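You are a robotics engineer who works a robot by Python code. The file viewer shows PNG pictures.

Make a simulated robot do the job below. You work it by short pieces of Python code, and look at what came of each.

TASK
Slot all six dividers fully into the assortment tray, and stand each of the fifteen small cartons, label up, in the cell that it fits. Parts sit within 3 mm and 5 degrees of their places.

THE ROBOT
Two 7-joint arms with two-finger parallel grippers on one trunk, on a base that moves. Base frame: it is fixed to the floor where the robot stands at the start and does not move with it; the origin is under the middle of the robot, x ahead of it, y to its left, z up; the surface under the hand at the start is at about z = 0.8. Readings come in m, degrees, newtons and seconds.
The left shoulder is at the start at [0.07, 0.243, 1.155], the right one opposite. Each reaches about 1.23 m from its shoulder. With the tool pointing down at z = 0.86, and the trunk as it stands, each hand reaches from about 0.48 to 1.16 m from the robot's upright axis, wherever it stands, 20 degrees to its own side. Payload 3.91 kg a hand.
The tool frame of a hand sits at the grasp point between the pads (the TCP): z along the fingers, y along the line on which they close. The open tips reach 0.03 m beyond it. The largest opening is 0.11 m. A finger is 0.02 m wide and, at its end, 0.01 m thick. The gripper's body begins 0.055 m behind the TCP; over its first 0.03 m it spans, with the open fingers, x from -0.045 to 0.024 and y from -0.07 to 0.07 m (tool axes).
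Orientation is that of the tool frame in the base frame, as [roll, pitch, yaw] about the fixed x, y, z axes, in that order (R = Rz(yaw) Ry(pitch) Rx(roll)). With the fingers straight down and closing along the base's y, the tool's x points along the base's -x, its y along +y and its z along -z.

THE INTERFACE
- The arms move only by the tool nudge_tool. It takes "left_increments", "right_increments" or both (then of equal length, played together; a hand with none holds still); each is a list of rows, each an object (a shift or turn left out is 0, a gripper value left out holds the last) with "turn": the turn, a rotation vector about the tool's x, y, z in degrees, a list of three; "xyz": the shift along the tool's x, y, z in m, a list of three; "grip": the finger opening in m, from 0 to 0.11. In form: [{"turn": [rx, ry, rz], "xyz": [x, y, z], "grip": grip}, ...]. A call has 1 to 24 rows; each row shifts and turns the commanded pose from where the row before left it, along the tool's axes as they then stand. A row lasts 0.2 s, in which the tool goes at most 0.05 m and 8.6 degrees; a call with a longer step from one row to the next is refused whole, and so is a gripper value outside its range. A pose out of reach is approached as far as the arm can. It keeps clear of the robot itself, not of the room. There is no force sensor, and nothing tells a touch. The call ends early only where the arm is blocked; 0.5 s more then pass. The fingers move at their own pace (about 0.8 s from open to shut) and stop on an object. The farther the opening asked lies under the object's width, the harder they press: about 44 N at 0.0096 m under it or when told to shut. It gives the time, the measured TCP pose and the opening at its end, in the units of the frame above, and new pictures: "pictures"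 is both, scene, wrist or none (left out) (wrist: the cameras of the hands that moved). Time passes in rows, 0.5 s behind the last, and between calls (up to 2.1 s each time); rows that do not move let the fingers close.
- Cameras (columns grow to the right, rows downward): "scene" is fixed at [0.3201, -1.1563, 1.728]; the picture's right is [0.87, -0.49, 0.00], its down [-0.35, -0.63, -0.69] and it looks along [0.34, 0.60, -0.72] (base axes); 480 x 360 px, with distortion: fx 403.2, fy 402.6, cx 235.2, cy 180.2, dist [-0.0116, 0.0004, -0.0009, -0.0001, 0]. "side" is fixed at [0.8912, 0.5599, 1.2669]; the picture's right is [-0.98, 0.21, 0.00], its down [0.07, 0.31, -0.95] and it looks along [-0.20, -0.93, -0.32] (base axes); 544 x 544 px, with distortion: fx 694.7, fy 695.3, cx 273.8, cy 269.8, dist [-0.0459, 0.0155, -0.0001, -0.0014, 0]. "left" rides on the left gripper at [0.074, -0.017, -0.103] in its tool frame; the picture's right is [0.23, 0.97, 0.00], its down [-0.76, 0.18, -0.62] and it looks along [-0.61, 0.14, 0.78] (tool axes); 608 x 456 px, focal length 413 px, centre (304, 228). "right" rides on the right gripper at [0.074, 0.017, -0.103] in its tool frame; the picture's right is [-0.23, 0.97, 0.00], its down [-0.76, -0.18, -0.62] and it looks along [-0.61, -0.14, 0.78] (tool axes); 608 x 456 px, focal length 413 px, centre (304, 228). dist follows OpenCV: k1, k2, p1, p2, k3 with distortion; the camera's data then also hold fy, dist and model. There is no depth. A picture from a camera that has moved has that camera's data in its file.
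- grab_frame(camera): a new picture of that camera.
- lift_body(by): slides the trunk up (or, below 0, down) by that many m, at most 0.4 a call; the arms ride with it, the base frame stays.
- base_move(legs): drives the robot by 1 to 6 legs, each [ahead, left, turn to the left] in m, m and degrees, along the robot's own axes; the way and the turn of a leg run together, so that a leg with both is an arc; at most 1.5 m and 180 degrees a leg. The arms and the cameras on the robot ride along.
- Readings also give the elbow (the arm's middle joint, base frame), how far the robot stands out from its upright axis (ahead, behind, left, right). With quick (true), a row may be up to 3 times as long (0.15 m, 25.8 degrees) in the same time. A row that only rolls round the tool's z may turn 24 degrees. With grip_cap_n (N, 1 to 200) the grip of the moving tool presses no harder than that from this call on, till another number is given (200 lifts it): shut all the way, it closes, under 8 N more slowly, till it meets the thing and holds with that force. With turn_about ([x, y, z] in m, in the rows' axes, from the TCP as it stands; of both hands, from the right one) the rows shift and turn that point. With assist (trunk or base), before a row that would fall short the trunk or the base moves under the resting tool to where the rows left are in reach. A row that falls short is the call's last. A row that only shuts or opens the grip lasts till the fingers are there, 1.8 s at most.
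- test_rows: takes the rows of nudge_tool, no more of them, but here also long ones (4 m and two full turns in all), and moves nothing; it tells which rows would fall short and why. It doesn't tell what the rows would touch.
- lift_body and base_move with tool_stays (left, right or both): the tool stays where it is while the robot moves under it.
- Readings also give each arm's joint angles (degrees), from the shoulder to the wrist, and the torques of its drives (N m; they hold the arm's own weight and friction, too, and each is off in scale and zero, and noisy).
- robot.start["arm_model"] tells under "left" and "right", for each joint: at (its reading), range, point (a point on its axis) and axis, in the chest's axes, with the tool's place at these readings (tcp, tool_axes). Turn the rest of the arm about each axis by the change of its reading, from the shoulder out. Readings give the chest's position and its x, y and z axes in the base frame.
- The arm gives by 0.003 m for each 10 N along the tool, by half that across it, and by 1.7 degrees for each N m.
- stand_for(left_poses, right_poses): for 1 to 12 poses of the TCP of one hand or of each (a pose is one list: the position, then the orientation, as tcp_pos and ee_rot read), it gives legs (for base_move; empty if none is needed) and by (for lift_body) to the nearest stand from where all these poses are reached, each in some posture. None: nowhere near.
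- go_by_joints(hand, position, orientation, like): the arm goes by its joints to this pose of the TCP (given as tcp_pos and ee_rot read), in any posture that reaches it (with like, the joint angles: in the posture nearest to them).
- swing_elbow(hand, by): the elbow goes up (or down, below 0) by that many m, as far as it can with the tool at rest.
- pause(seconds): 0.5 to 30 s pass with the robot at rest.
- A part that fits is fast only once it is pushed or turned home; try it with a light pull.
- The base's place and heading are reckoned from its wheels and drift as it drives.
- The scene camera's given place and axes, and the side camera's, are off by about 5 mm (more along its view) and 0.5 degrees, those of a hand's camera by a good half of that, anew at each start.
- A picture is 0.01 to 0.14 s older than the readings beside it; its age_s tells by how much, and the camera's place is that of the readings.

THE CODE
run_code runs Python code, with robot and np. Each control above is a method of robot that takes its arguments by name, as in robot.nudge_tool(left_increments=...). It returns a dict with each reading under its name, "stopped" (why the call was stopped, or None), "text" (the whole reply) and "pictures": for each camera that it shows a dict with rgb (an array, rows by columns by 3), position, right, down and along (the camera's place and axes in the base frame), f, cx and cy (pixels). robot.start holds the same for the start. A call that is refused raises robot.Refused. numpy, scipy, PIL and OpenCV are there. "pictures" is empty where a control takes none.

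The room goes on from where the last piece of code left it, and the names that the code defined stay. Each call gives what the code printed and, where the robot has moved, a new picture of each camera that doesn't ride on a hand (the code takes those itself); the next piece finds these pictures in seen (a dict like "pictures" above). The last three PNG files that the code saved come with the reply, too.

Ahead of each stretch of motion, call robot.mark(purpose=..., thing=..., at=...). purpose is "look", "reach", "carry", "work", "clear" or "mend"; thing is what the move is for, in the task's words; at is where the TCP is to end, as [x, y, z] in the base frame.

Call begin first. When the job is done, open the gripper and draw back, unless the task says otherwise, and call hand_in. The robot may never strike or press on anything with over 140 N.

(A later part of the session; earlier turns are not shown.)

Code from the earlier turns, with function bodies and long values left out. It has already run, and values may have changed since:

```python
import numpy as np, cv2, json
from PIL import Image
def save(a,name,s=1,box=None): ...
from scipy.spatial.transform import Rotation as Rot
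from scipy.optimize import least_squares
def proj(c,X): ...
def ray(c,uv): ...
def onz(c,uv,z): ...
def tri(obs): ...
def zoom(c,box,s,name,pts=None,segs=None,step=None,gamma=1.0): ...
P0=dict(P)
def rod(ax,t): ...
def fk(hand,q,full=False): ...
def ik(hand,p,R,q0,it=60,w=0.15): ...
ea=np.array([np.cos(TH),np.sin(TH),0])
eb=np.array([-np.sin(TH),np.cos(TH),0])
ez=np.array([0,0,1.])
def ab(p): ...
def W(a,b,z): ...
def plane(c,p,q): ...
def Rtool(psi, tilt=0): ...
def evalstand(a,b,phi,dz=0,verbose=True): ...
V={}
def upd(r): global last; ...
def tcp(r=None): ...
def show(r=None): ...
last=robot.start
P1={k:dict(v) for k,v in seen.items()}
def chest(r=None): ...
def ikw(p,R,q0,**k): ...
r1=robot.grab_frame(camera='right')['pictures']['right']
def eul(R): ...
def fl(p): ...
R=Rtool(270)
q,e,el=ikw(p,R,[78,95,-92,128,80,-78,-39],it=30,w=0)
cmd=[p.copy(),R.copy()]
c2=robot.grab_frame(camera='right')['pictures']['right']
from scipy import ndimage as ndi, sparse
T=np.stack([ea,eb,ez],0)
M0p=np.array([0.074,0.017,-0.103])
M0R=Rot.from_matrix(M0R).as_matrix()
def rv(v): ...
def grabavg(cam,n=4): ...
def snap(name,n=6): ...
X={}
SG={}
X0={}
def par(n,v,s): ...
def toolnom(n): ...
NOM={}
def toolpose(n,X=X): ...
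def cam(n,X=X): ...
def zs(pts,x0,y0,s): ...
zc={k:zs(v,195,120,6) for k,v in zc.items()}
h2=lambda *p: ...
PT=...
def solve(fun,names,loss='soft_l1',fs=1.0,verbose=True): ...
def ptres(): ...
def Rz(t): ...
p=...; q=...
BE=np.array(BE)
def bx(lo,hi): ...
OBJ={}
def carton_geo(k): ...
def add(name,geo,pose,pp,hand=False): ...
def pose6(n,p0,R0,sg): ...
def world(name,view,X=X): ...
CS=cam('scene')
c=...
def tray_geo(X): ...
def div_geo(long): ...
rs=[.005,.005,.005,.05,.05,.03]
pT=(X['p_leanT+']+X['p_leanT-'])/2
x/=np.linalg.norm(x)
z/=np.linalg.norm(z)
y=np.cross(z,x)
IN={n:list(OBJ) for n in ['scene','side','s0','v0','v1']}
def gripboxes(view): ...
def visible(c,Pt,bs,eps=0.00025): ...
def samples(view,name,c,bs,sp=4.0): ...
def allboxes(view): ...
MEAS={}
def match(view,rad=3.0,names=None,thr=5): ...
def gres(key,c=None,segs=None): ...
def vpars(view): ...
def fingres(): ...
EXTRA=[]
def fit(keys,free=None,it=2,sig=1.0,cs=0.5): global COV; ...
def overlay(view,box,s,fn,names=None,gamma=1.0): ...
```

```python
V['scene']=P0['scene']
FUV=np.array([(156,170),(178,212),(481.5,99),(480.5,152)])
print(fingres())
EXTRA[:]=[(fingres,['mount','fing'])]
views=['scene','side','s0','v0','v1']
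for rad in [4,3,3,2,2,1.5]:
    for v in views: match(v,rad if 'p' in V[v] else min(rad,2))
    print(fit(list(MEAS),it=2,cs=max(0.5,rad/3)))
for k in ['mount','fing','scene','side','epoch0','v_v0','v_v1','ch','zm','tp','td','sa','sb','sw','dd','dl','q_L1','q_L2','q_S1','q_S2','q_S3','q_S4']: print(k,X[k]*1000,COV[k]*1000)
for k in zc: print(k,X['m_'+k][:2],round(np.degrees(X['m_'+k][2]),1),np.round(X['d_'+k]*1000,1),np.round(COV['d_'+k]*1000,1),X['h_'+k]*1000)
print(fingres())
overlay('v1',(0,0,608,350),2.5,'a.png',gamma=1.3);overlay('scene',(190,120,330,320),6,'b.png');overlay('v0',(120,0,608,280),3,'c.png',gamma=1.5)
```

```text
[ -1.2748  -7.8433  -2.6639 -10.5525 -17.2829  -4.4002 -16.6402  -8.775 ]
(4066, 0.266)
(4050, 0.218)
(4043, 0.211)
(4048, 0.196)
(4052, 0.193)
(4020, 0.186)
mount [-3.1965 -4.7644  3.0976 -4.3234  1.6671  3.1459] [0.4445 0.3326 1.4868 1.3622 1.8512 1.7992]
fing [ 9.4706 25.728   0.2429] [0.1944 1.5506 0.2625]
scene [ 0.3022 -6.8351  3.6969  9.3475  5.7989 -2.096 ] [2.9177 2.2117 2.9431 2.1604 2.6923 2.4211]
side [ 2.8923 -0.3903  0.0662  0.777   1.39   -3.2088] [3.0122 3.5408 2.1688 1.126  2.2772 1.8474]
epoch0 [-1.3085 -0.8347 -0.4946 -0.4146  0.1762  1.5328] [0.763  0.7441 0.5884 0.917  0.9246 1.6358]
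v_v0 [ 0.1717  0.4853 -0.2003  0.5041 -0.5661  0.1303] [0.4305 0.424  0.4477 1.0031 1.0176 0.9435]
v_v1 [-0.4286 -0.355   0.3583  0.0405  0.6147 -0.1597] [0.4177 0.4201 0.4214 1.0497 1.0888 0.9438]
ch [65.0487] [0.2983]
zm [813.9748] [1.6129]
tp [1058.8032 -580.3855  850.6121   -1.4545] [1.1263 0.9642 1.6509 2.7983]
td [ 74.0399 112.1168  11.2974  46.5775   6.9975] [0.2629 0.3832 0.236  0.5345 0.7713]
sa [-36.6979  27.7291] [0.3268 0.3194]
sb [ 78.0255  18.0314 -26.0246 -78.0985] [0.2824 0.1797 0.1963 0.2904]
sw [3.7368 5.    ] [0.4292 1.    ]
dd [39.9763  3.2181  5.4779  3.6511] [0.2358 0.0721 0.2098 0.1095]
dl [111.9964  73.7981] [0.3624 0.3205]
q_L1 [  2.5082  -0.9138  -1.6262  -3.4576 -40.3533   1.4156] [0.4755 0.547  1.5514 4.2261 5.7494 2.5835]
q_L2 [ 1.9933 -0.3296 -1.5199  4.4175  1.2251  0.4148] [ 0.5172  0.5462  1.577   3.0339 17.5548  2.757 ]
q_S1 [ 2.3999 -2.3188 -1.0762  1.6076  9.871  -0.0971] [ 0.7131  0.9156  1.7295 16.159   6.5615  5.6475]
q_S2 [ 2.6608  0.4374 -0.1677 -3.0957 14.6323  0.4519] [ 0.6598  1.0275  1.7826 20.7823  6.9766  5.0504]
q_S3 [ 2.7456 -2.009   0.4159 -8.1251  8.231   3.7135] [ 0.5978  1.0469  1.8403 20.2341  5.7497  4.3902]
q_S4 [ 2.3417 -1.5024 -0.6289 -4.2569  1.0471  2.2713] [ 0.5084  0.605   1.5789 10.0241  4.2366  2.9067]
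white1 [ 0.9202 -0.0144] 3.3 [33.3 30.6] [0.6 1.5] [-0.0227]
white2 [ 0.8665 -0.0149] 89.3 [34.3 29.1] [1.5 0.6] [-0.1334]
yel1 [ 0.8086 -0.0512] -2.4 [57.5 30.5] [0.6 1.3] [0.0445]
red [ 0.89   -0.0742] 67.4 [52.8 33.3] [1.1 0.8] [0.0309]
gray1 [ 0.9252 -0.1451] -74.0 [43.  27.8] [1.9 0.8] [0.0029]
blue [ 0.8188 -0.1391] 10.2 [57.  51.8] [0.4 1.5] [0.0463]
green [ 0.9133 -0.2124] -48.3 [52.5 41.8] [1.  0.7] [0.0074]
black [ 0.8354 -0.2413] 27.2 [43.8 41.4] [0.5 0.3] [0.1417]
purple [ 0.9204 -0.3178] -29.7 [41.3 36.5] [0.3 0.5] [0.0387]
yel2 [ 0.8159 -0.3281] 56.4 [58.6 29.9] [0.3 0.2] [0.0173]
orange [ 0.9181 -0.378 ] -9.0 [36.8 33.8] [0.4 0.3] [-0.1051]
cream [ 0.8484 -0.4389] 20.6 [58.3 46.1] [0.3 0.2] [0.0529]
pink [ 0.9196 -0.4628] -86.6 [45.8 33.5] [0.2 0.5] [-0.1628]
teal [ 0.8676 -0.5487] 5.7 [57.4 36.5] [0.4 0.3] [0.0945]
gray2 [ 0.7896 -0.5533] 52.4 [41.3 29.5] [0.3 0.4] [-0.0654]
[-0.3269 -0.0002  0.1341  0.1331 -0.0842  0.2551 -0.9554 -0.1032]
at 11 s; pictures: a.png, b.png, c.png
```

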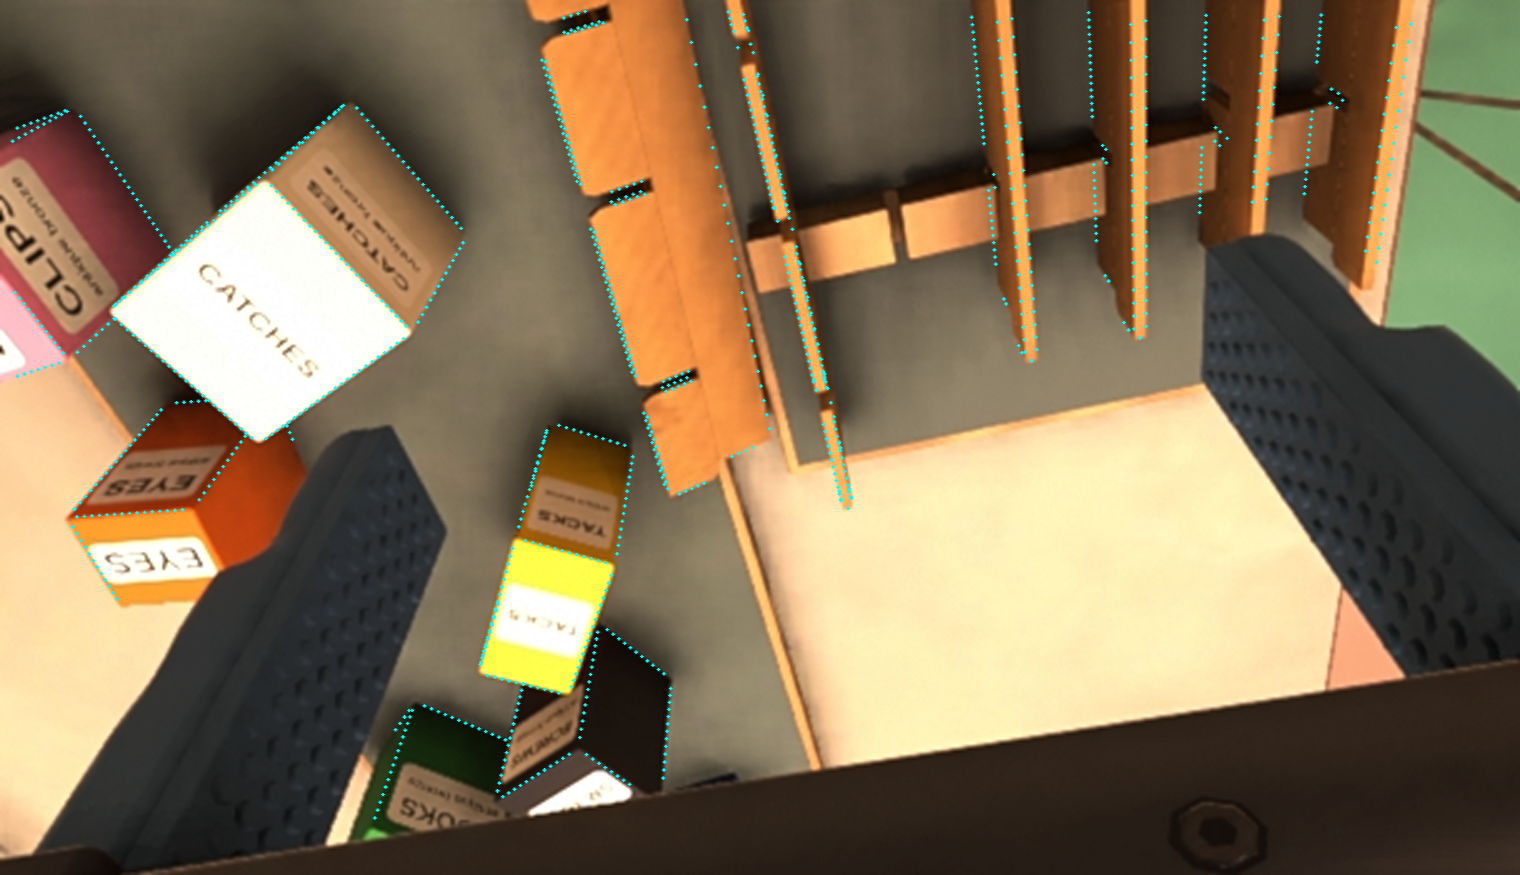

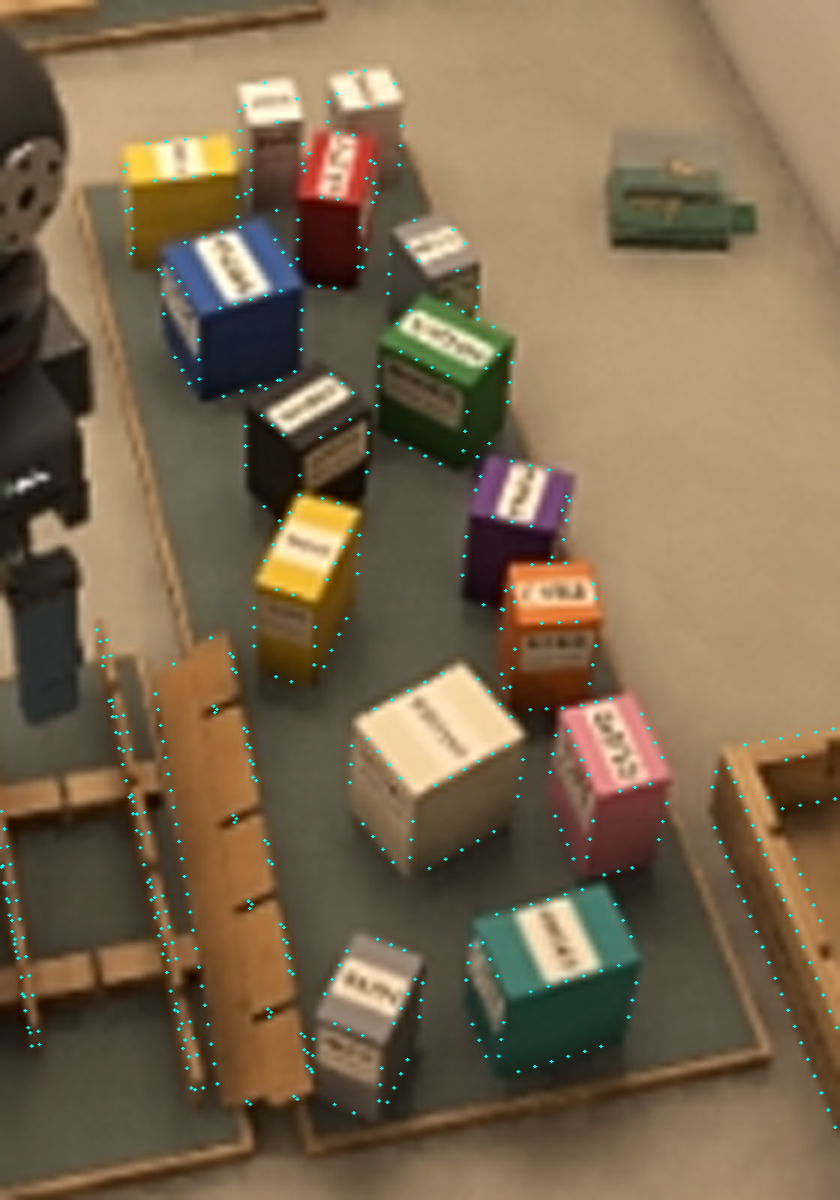

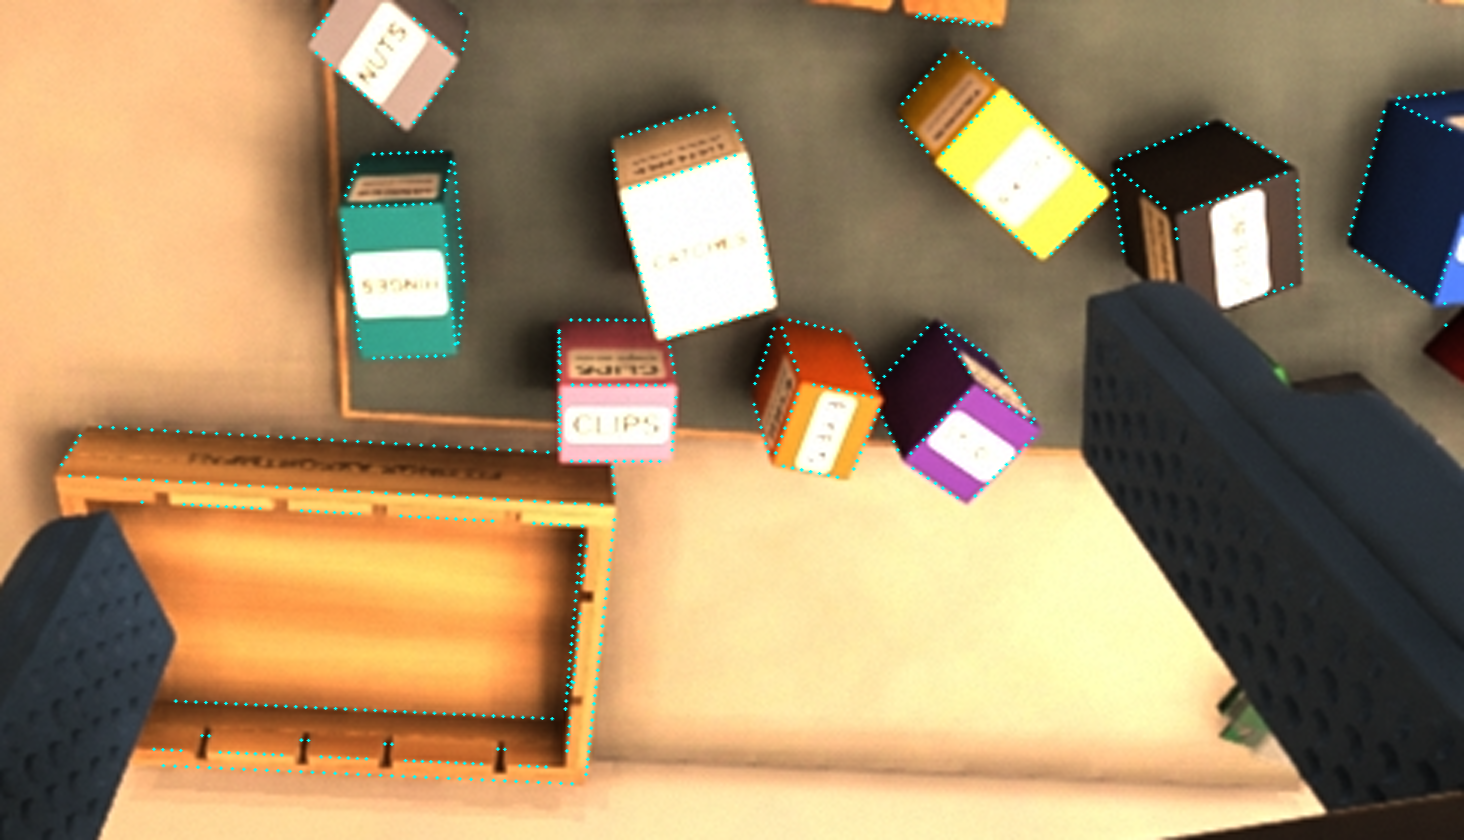

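```python
c=cam('scene');s=samples('scene','blue',c,allboxes('scene'));print(s[0]);print(BE[:,0].tolist())
overlay('scene',(210,150,270,210),14,'a.png');overlay('side',(90,220,420,340),4,'b.png');overlay('s0',(120,0,480,300),3.5,'c.png',gamma=1.5)
for n in ['L1','L2','S1','S2','S3','S4']: print(n,*OBJ[n]['pose'](X))
```

```text
[ 0  0  0  1  1  1  3  3  3  4  4  6  6  7  7  8  8  9  9 10 10]
[[-1.0, -1.0, -1.0], [-1.0, -1.0, 1.0], [-1.0, 1.0, -1.0], [-1.0, 1.0, 1.0], [-1.0, -1.0, -1.0], [1.0, -1.0, -1.0], [-1.0, -1.0, 1.0], [1.0, -1.0, 1.0], [-1.0, -1.0, -1.0], [-1.0, 1.0, -1.0], [1.0, -1.0, -1.0], [1.0, 1.0, -1.0]]
L1 [ 0.7175 -0.4484  0.8554] [[ 0.0013  0.9992 -0.0403]
 [-1.      0.0015  0.0034]
 [ 0.0035  0.0403  0.9992]]
L2 [ 0.7702 -0.4514  0.8325] [[ 0.0536 -0.4447  0.8941]
 [ 0.9986  0.0258 -0.047 ]
 [-0.0021  0.8953  0.4454]]
S1 [ 0.5679 -0.4498  0.8559] [[-0.0001  1.      0.0099]
 [-1.     -0.0001 -0.0016]
 [-0.0016 -0.0099  0.9999]]
S2 [ 0.5982 -0.4471  0.8568] [[ 0.0005  0.9999  0.0146]
 [-1.      0.0004  0.0031]
 [ 0.0031 -0.0146  0.9999]]
S3 [ 0.6282 -0.4495  0.8574] [[ 0.0037  1.      0.0082]
 [-1.      0.0037  0.0081]
 [ 0.0081 -0.0082  0.9999]]
S4 [ 0.6578 -0.449   0.8564] [[ 0.0023  1.      0.001 ]
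 [-1.      0.0023  0.0043]
 [ 0.0043 -0.0011  1.    ]]
at 11 s; pictures: a.png, b.png, c.png
```

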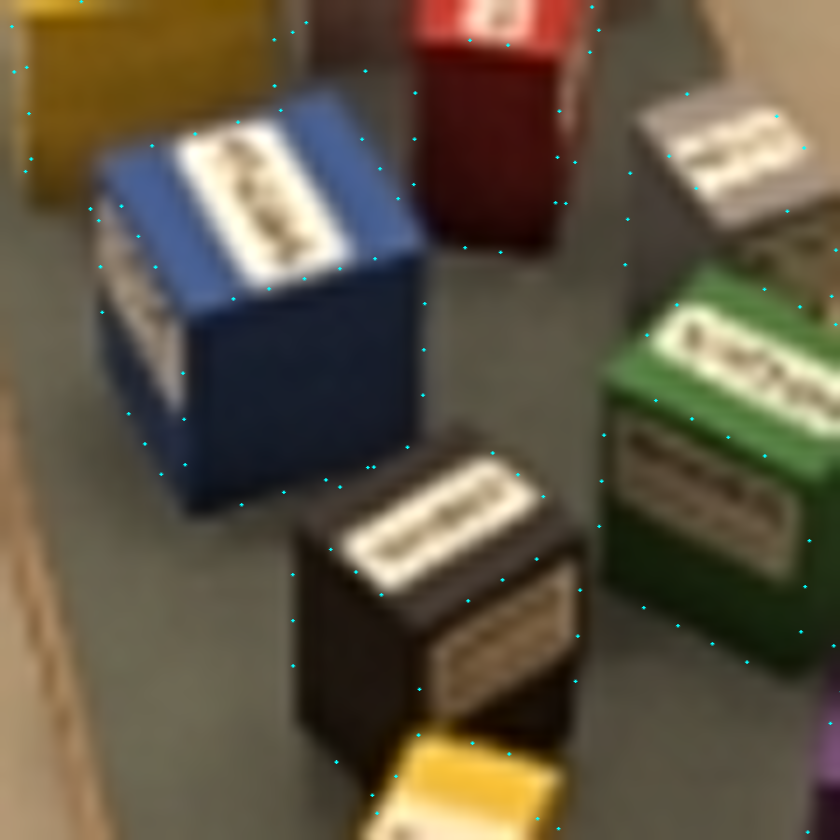

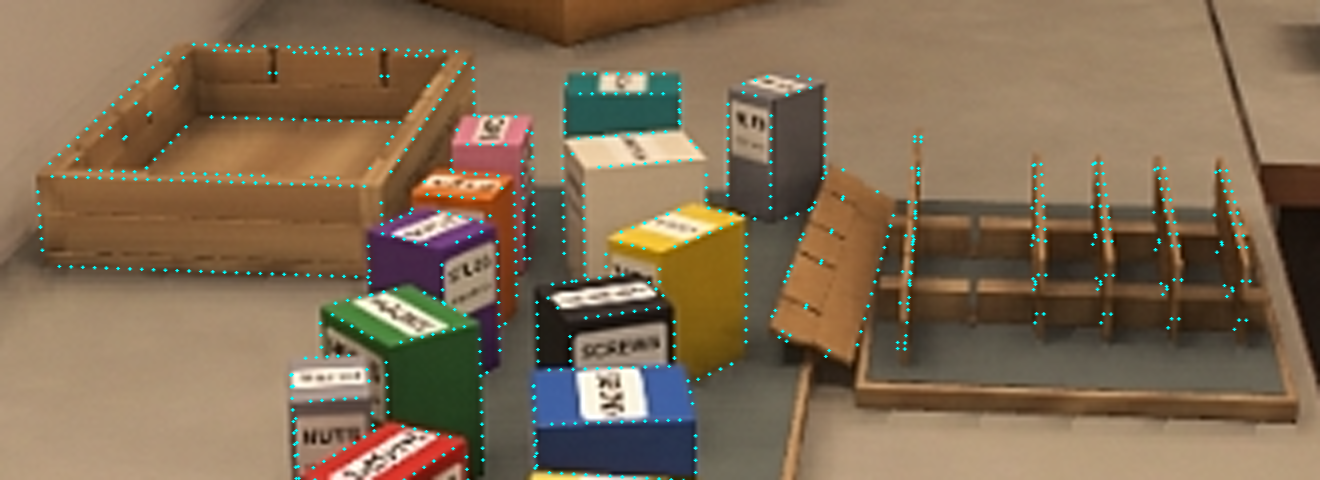

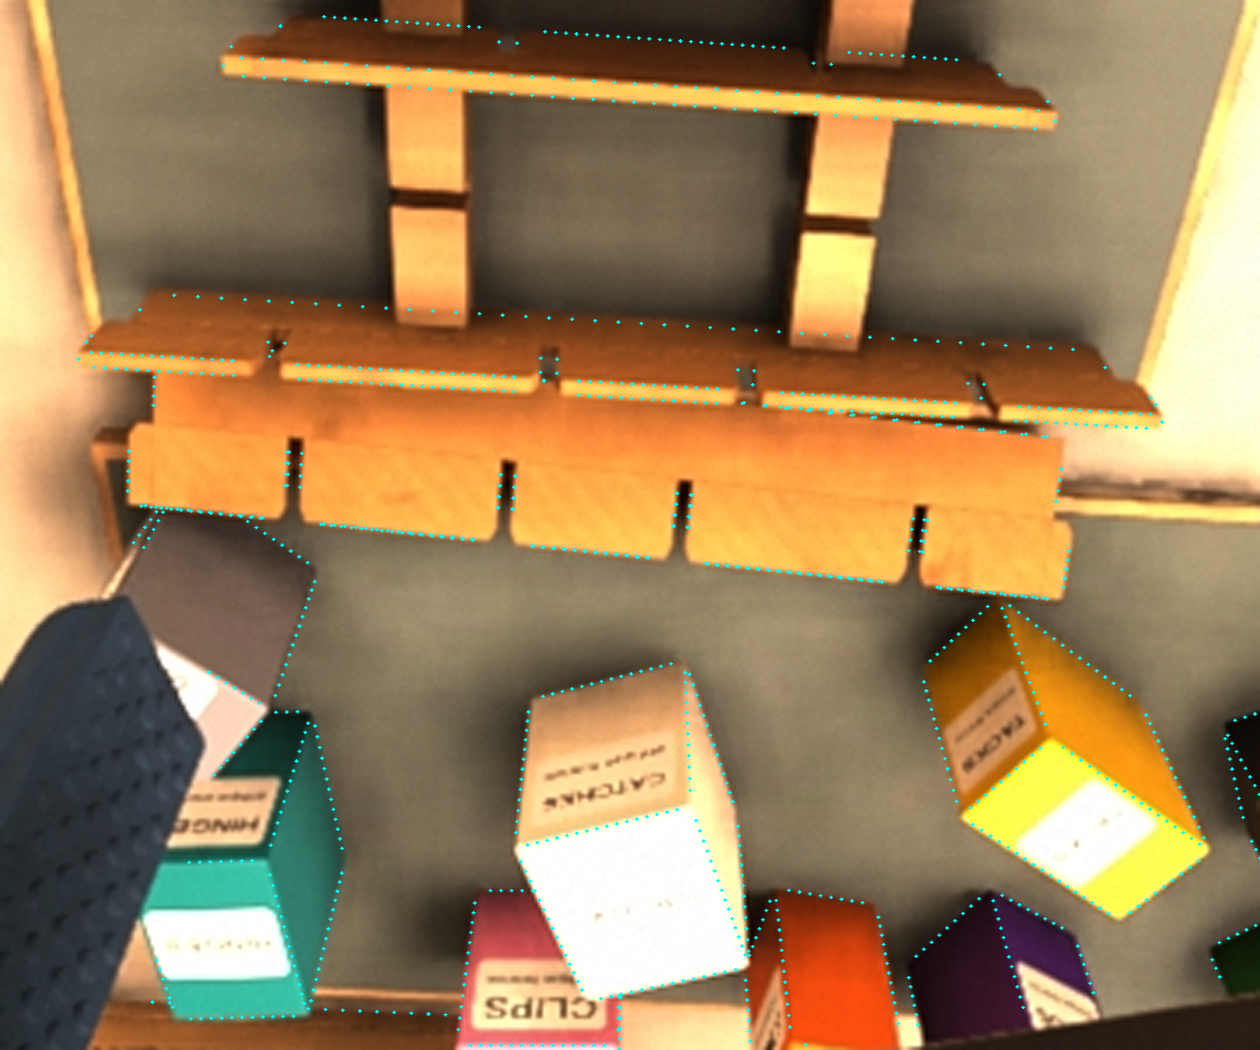

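```python
def Rt(psi,tilt=0): return T@Rtool(psi,tilt)
CMD=[T@cmd[0],T@cmd[1],0.11]
def rvec(R): return Rot.from_matrix(R).as_rotvec()
def meas():
    p,R=tcp();return T@p,T@R
def plan(wps,v=0.045,w=8.2,rad=0.04,start=None,ease=1.0):
    # wps: dicts p,R(optional),g(optional),v(optional speed on the leg),r(optional corner radius); turn: explicit yaw rotation (deg) on the leg
    p0,R0,g0=start or CMD
    Ps=[np.array(p0)];Rs=[R0];Gs=[g0];Vs=[];Rv=[];Rd=[]
    for q in wps:
        Ps.append(np.array(q.get('p',Ps[-1]),float));Rn=q.get('R',Rs[-1]);d=rvec(Rn@Rs[-1].T)
        if 'dir' in q and d[2]*q['dir']<0 and abs(d[2])>0.3: d=d*(1-2*np.pi/np.linalg.norm(d))
        Rv.append(d);Rs.append(Rn);Gs.append(q.get('g',Gs[-1]));Vs.append(q.get('v',v));Rd.append(q.get('r',rad))
    n=len(wps);Ln=[max(np.linalg.norm(Ps[i+1]-Ps[i]),1e-6) for i in range(n)]
    def lin(s):
        i=min(int(s),n-1);return Ps[i]+(Ps[i+1]-Ps[i])*(s-i)
    def pos(s):
        k=int(round(s))
        if 0<k<n:
            r=Rd[k-1];a=min(r/Ln[k-1],0.5);b=min(r/Ln[k],0.5)
            if r>0 and -a<=s-k<=b:
                t=0.5+0.5*((s-k)/a if s<k else (s-k)/b)
                return (1-t)**2*lin(k-a)+2*t*(1-t)*Ps[k]+t*t*lin(k+b)
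        return lin(s)
    def ori(s):
        i=min(int(s),n-1);return rv(Rv[i]*(s-i))@Rs[i]
    ss=np.linspace(0,n,n*200+1);PP=np.array([pos(s) for s in ss]);li=np.minimum(((ss[1:]+ss[:-1])/2).astype(int),n-1)
    dt=np.maximum(np.linalg.norm(np.diff(PP,axis=0),axis=1)/np.array(Vs)[li],np.array([np.degrees(np.linalg.norm(d)) for d in Rv])[li]/200/w)+1e-9
    ct=np.r_[0,np.cumsum(dt)];N=max(2,int(np.ceil(ct[-1]+ease)))
    wt=np.ones(N)
    if ease: wt[0]=wt[-1]=0.5
    tt=np.cumsum(wt)/wt.sum()*ct[-1];out=[]
    for t in tt:
        s=min(np.interp(t,ct,ss),n);i=min(int(s),n-1);out.append((pos(s),ori(s),Gs[i]+(Gs[i+1]-Gs[i])*(s-i)))
    out[-1]=(Ps[-1],Rs[-1],Gs[-1])
    return out
def torows(path,start=None):
    p,R,g=start or CMD;rows=[]
    for p2,R2,g2 in path:
        row={'xyz':fl(R.T@(p2-p)),'turn':fl(np.degrees(rvec(R.T@R2)))}
        if abs(g2-g)>1e-7: row['grip']=float(np.clip(g2,0,0.11))
        rows.append(row);p,R,g=p2,R2,g2
    return rows
def stepgrip(path,g0):
    # send grip changes only in steps of 4 mm or more
    out=[];g=g0;gf=path[-1][2]
    for p,R,g2 in path:
        if abs(g2-g)>=0.004 and (abs(g2-gf)>=0.004 or g2==gf): g=g2
        out.append((p,R,g))
    out[-1]=(out[-1][0],out[-1][1],gf);return out
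LOG=[]
def run(path,quiet=False,**kw):
    path=stepgrip(path,CMD[2])
    k=int(np.ceil(len(path)/24));sz=int(np.ceil(len(path)/k))
    for i in range(0,len(path),sz):
        seg=path[i:i+sz];r=upd(robot.nudge_tool(right_increments=torows(seg),**kw));CMD[:]=seg[-1]
        p,R=meas();LOG.append((r['clock'],CMD[0].copy(),p,rvec(R@CMD[1].T),r['right_joint torques']))
        if r['stopped'] or not quiet: show();print('   rows',len(seg),'err mm',np.round((p-CMD[0])*1000,1),'deg',np.round(np.degrees(rvec(R@CMD[1].T)),2),'tq',r['right_joint torques'])
        if r['stopped']: print(r['text']);raise RuntimeError('stopped')
def go(wps,quiet=False,cap=None,**k): run(plan(wps,**k),quiet,**({'grip_cap_n':cap} if cap else {}))
def grip(g,cap=None):
    r=upd(robot.nudge_tool(right_increments=[{'grip':float(g)}],**({'grip_cap_n':cap} if cap else {})));CMD[2]=g;show();print('   tq',r['right_joint torques'])
def mark(purpose,thing,p): robot.mark(purpose=purpose,thing=thing,at=fl(T.T@np.array(p)))
present=list(OBJ)
def look(name,rads=(4,3,2,1.5),names=None,free=None):
    snap(name);IN[name]=list(present);toolpose(name)
    for rad in rads:
        match(name,rad,names);ks=[k for k in MEAS if k[0]==name]
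        r=fit(ks,free=['v_'+name]+(free or []),it=2,cs=max(0.5,rad/3))
    print(name,r,'dpose',np.round(X['v_'+name]*1000,2))
def refit(vs=(),rad=1.5,it=2):
    for v in vs: match(v,rad)
    print('refit',fit(list(MEAS),it=it))
def pr(*ks):
    for k in ks: print(k,np.round(X[k]*1000,2),'+-',np.round(COV.get(k,np.zeros(1))*1000,2))
pg=np.array([0.7168,-0.4445,0.8635])
mark('reach','long divider in the rack',pg)
go([dict(p=pg+[0,0,0.042],g=0.026)])
look('v2');refit(['v1','v2']);refit(['v1','v2']);pr('mount','fing','dd','dl','sb','q_L1','q_L2','zm','v_v2')
overlay('v2',(0,0,608,350),2.5,'a.png',gamma=1.2)
c=V['v2'];print(c['R'].T@(c['position']-c['p']))
```

```text
t 12.7 stopped None abz [ 0.7163 -0.4448  0.9073] psi 270.0 zaxis [-0.      0.0017 -1.    ] open 0.0262 q [51.9, 92.9, -81.6, 124.7, 73.2, -64.6, -37.3] elbow [ 0.41 -0.77  1.33]
   rows 4 err mm [-0.5 -0.3  1.8] deg [0.1 0.  0. ] tq [16.66, 20.15, 11.1, 5.03, 0.26, -0.42, -0.11]
v2 (679, 0.286) dpose [-0.35 -0.41 -0.49 -0.53  1.34 -1.11]
refit (4702, 0.183)
refit (4698, 0.183)
mount [-3.04 -4.81  3.18 -5.05  2.13  3.45] +- [0.42 0.32 1.44 1.22 1.77 1.78]
fing [ 9.48 25.83  0.27] +- [0.19 1.51 0.26]
dd [39.71  3.18  5.63  3.71] +- [0.18 0.05 0.19 0.08]
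dl [111.78  73.65] +- [0.31 0.27]
sb [ 77.97  17.99 -25.98 -78.01] +- [0.25 0.17 0.18 0.26]
q_L1 [  2.74  -0.8   -1.46  -1.47 -42.42   1.95] +- [0.37 0.49 1.49 3.9  4.41 2.43]
q_L2 [ 2.11 -0.17 -1.2   6.48 21.58  0.6 ] +- [ 0.41  0.49  1.51  2.66 14.15  2.62]
zm [814.75] +- [1.53]
v_v2 [-0.16 -0.21 -0.21  0.01  0.61 -0.45] +- [0.33 0.34 0.39 1.05 0.97 0.81]
[ 0.0728  0.0168 -0.1012]
at 13 s; pictures: scene, side, a.png
```

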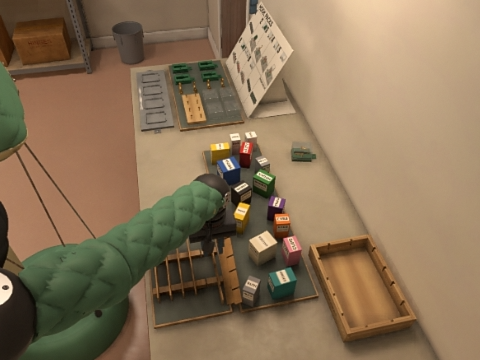

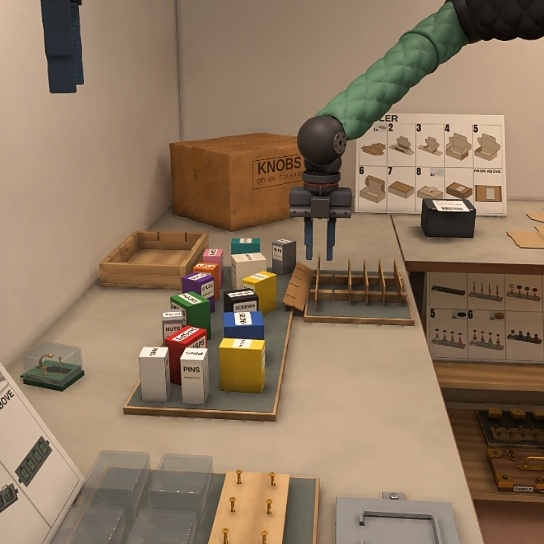

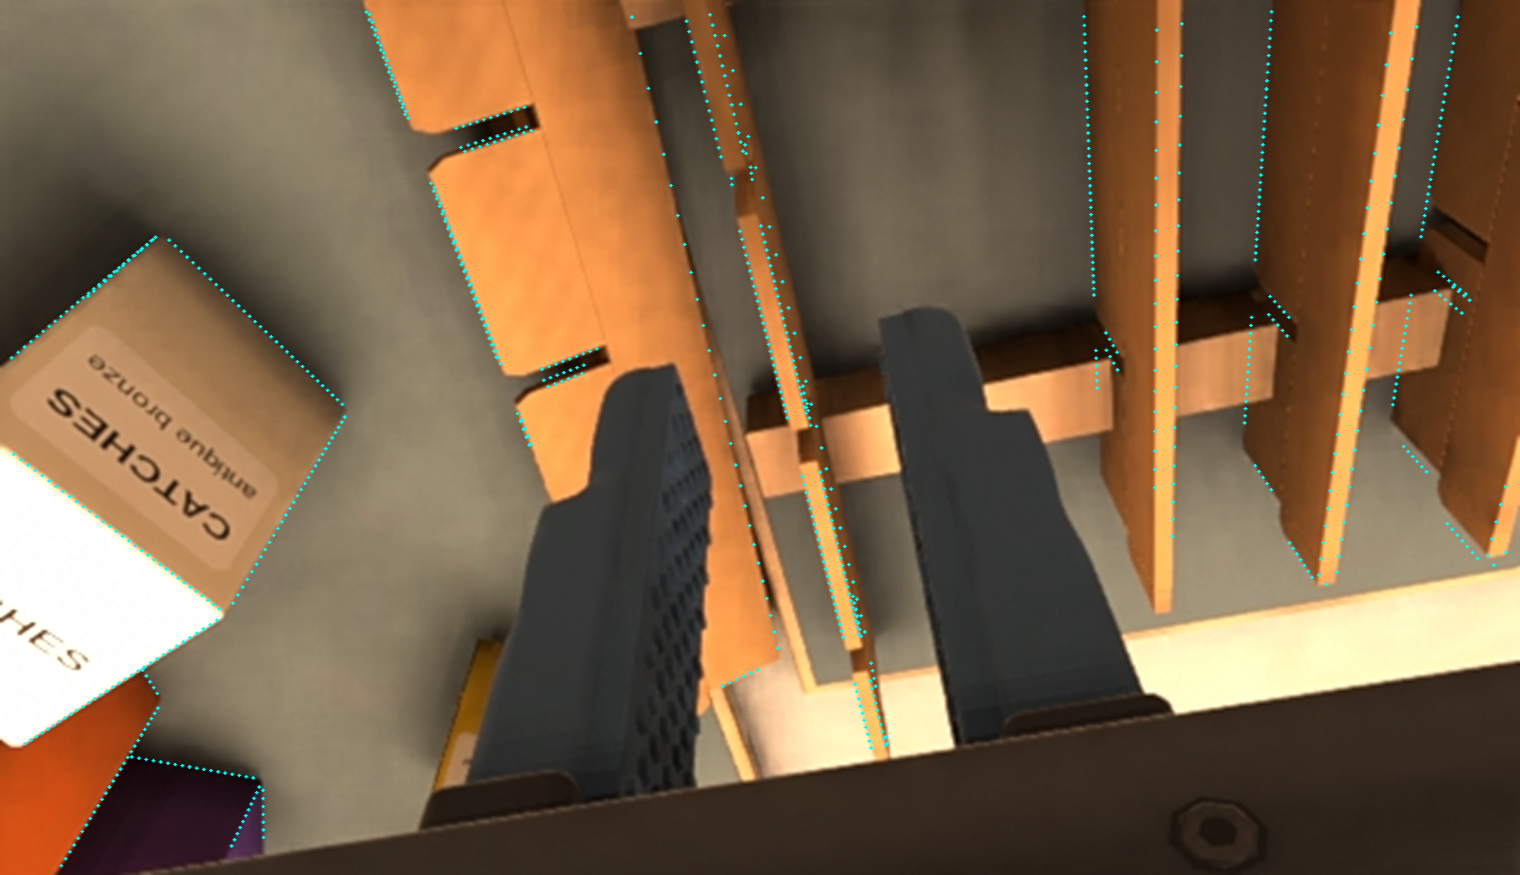

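```python
pg=np.array([0.7186,-0.4445,0.8625])
go([dict(p=pg,v=0.025)])
grip(0.0)
snap('g1');save(V['g1']['rgb'],'a.png',2)
c=V['g1'];print(c['R'].T@(c['position']-c['p']))
```

```text
t 13.8 stopped None abz [ 0.7165 -0.4457  0.8645] psi 270.0 zaxis [-0.      0.0017 -1.    ] open 0.0262 q [49.2, 90.1, -83.7, 121.7, 69.7, -60.8, -36.1] elbow [ 0.42 -0.77  1.31]
   rows 3 err mm [-2.1 -1.2  2. ] deg [0.1 0.  0. ] tq [17.19, 21.77, 10.35, 5.67, 0.04, -0.41, -0.06]
t 14.3 stopped None abz [ 0.7176 -0.4446  0.8629] psi 270.0 zaxis [-0.0017  0.0017 -1.    ] open 0.002 q [49.1, 90.1, -83.7, 121.5, 69.8, -60.7, -36.3] elbow [ 0.42 -0.77  1.31]
   tq [16.37, 21.64, 10.39, 5.49, 0.12, -0.45, -0.14]
[ 0.0738  0.0173 -0.1016]
at 14 s; pictures: scene, side, a.png
```

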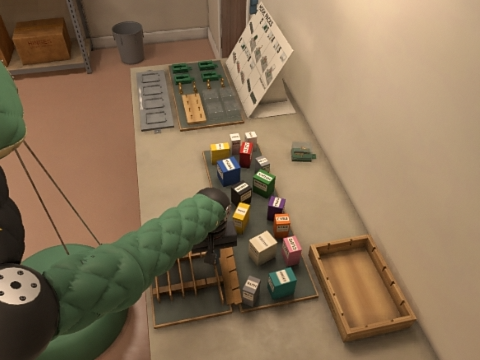

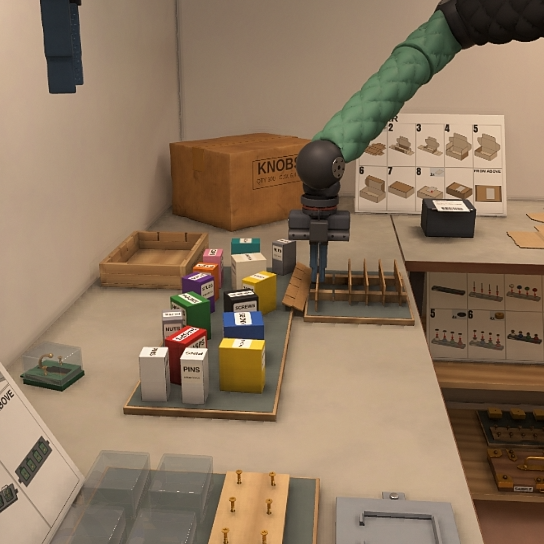

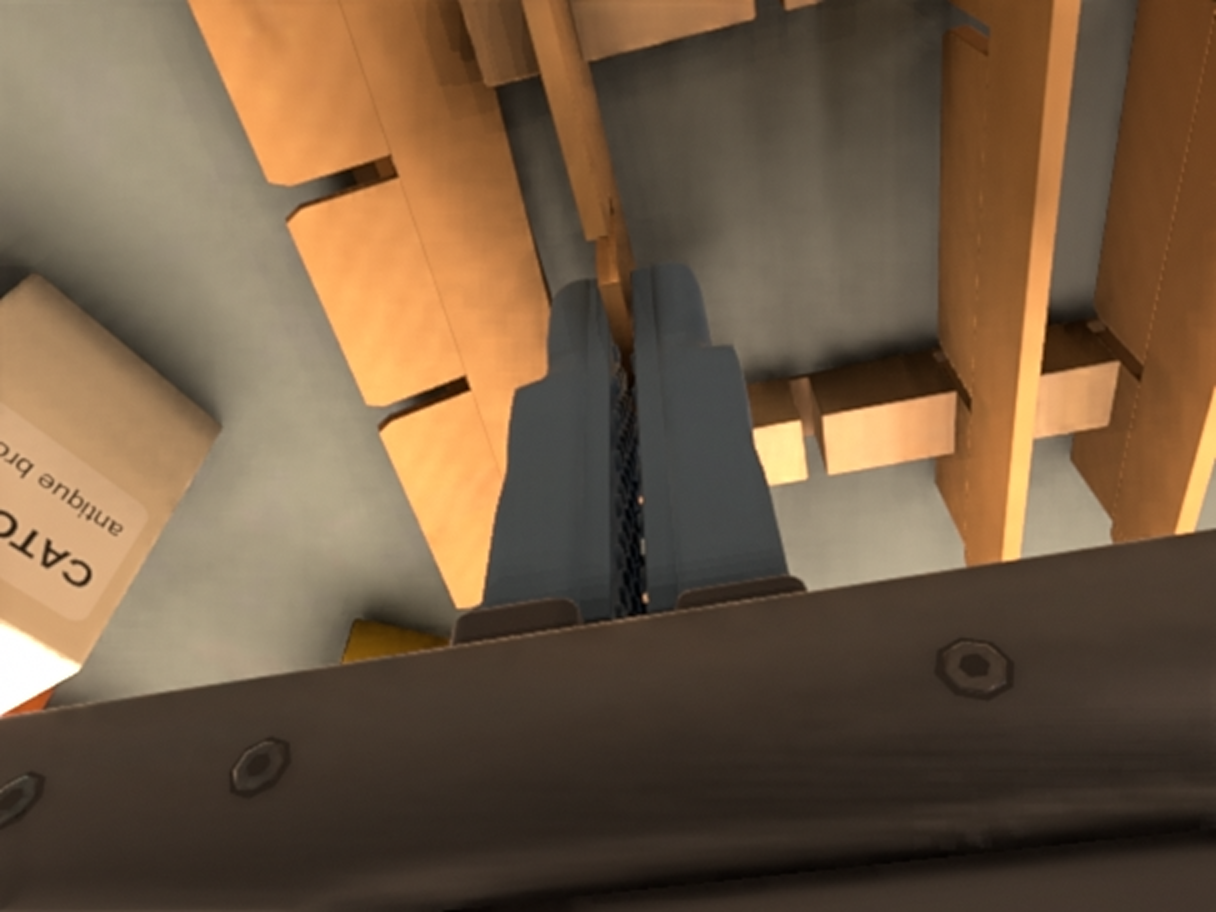

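```python
print('wall',onz(cam('v0'),[(320,253.5),(450,257),(550,262),(40,241)],0.804))
IN['g1']=[n for n in present if n!='L1'];toolpose('g1')
for rad in (3,2,1.5):
    match('g1',rad);fit([k for k in MEAS if k[0]=='g1'],free=['v_g1'])
def tohand(name,view,sg,geo):
    p,R=OBJ[name]['pose'](X);pt,Rt_=toolpose(view)
    return Rt_.T@(p-pt),Rt_.T@R
ph,Rh=tohand('L1','g1',None,None);print(ph,Rh)
# the pads square the divider up: only its place along the pads and its pitch are kept
def squared(ph,Rh):
    x=Rh[:,0].copy();x[1]=0;x/=np.linalg.norm(x);y=np.array([0,np.sign(Rh[1,1]),0]);return ph*[1,0,1],np.stack([x,y,np.cross(x,y)],1)
hs=[.001,.0004,.001,.008,.006,.004]
add('L1h',div_geo(True),*pose6('q_L1h',*squared(ph,Rh),hs),hand=True)
present.remove('L1');present.append('L1h')
mark('carry','long divider',[1.0865,-0.584,0.86])
p0=CMD[0].copy()
go([dict(p=p0+[0,0,0.035],v=0.02,r=0),dict(p=p0+[0,0,0.10],r=0.035),dict(p=[0.88,-0.52,0.975],R=Rt(180))])
look('v3',free=['q_L1h'],rads=(5,4,3,2,1.5));pr('q_L1h')
overlay('v3',(0,0,608,350),2.5,'a.png',gamma=1.2)
```

```text
wall [[ 1.1701 -0.4441  0.804 ]
 [ 1.165  -0.2171  0.804 ]
 [ 1.1664 -0.037   0.804 ]
 [ 1.1696 -0.9153  0.804 ]]
[ 0.0037 -0.0002  0.0075] [[ 1.     -0.0004 -0.0013]
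 [-0.0004 -0.999   0.0453]
 [-0.0013 -0.0453 -0.999 ]]
t 17.9 stopped None abz [ 0.881  -0.5208  0.9735] psi 179.8 zaxis [-0.0017  0.     -1.    ] open 0.002 q [54.1, 87.1, -70.1, 103.9, 84.0, -74.6, 34.5] elbow [ 0.45 -0.76  1.31]
   rows 16 err mm [ 1.  -0.8 -1.5] deg [ 0.   0.1 -0.2] tq [23.33, 20.13, 14.21, 2.97, 0.14, -0.31, -0.11]
v3 (586, 0.261) dpose [-0.79  0.35 -0.07  0.32  1.08 -0.31]
q_L1h [-0.31 -0.07  0.16  0.86 -0.06 -0.26] +- [0.52 0.12 0.86 3.01 5.93 2.56]
at 18 s; pictures: scene, side, a.png
```

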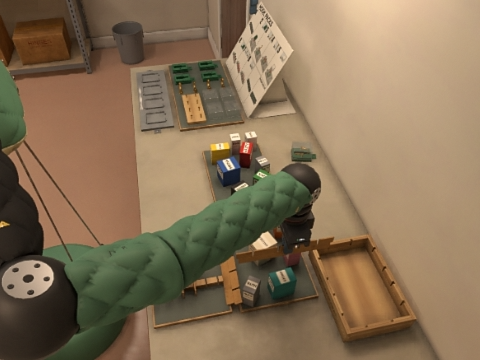

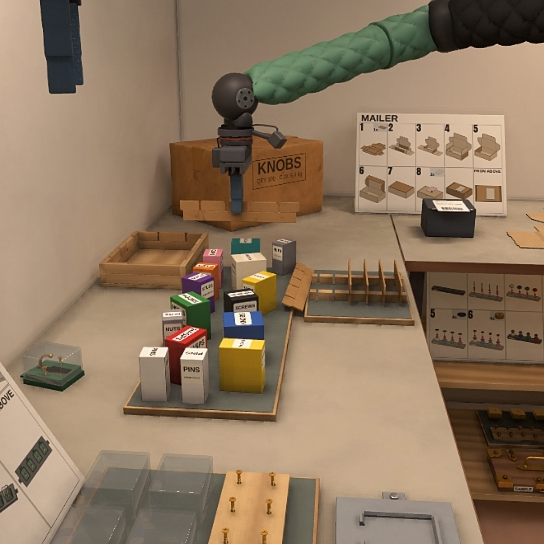

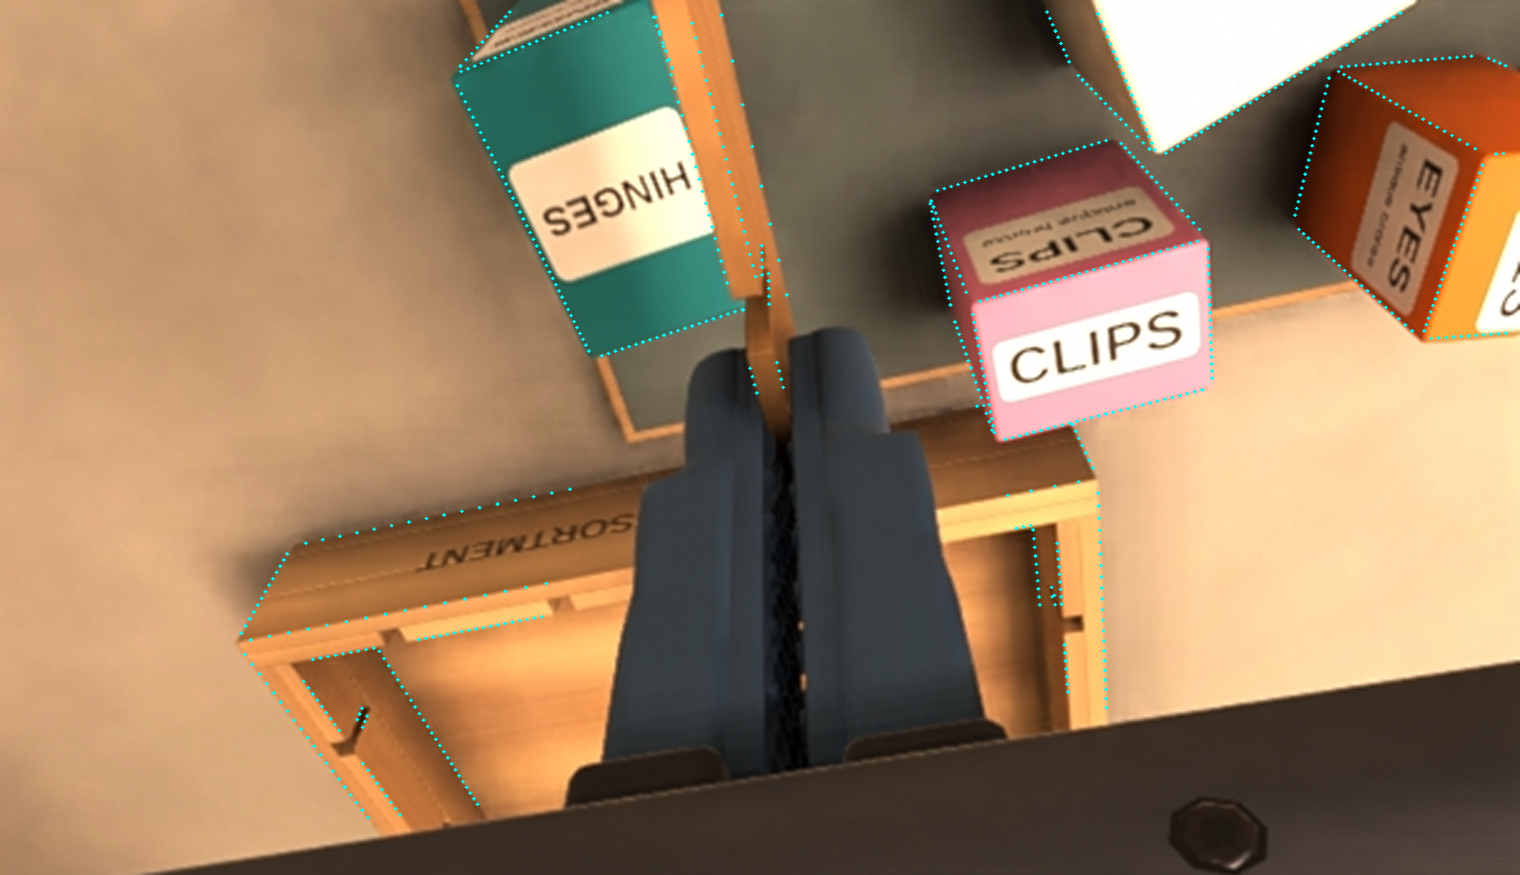

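```python
def world(name,view,X=X):
    o=OBJ[name];segs,bs=o['geo'](X);p,R=o['pose'](X)
    if o['hand']:
        pt,Rt_=toolpose(V[view].get('tv',view),X);p=pt+Rt_@p;R=Rt_@R
    return segs@R.T+p,[(p+R@c,R,h) for c,h in bs]
def allboxes(view):
    bs=sum([world(n,view)[1] for n in IN[view]],[])
    tv=view if 'p' in V[view] else V[view].get('tv')
    return bs+(gripboxes(tv) if tv else [])
def fixedview(camn,tv,n=4):
    name=camn+'_'+tv;c=grabavg(camn,n);c['tv']=tv;V[name]=c;IN[name]=list(present);return name
s=fixedview('side','v3');match(s,2,['L1h','tray']);s2=fixedview('scene','v3');match(s2,1.5,['tray'])
overlay(s,(170,185,310,240),9,'b.png')
refit(['v3']);pr('mount','q_L1h','tp','td','sa','sb','dl','dd')
go([dict(p=[1.03,-0.575,0.965],R=Rt(105)),dict(p=[1.0865,-0.584,0.925],R=Rt(90))])
look('v4');refit(['v4']);refit(['v3','v4']);pr('mount','q_L1h','tp','td','sa','sb','sw','dl','dd','v_v4')
overlay('v4',(0,0,608,350),2.5,'a.png',gamma=1.2)
```

```text
refit (6137, 0.182)
mount [-2.88 -4.85  3.35 -4.57  2.28  3.33] +- [0.32 0.23 0.9  1.   1.36 1.46]
q_L1h [ 0.08 -0.03 -0.29  0.84 -5.76 -0.2 ] +- [0.43 0.18 0.83 3.08 3.91 2.72]
tp [1059.34 -580.36  850.46   -2.2 ] +- [0.63 0.64 0.95 2.1 ]
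td [ 74.21 112.28  11.22  46.83   7.01] +- [0.18 0.24 0.12 0.39 0.52]
sa [-36.38  27.74] +- [0.19 0.19]
sb [ 78.17  18.01 -25.98 -78.12] +- [0.22 0.15 0.17 0.23]
dl [111.98  73.73] +- [0.26 0.23]
dd [39.76  3.14  5.66  3.79] +- [0.14 0.04 0.17 0.06]
t 21.4 stopped None abz [ 1.0881 -0.5843  0.9245] psi 90.4 zaxis [ 0.0018 -0.0052 -1.    ] open 0.002 q [61.3, 66.6, -70.8, 64.1, 82.8, -78.0, 103.0] elbow [ 0.59 -0.66  1.23]
   rows 12 err mm [ 1.6 -0.3 -0.5] deg [-0.3 -0.1  0.4] tq [38.84, 17.02, 12.86, 2.93, 0.11, -0.47, -0.09]
v4 (318, 0.256) dpose [-1.01  1.13 -1.98  0.07 -0.05 -1.15]
refit (6455, 0.184)
refit (6460, 0.182)
mount [-2.52 -4.71  3.58 -5.56  0.97  3.93] +- [0.29 0.21 0.88 0.9  1.13 1.25]
q_L1h [ 0.35 -0.06 -0.43  1.72 -6.13  0.42] +- [0.33 0.16 0.83 2.41 3.75 2.35]
tp [1059.73 -581.14  850.8    -2.57] +- [0.37 0.41 0.9  1.69]
td [ 74.55 112.42  11.1   46.89   6.97] +- [0.13 0.18 0.09 0.38 0.43]
sa [-36.44  27.78] +- [0.18 0.18]
sb [ 78.21  17.94 -26.04 -78.18] +- [0.2  0.14 0.14 0.19]
sw [3.71 5.  ] +- [0.14 1.  ]
dl [112.07  73.79] +- [0.23 0.22]
dd [39.78  3.11  5.65  3.79] +- [0.14 0.04 0.17 0.06]
v_v4 [-0.35  0.47 -0.92  0.32 -0.04 -0.51] +- [0.4  0.42 0.34 1.04 1.11 0.95]
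at 21 s; pictures: scene, side, b.png, a.png
```

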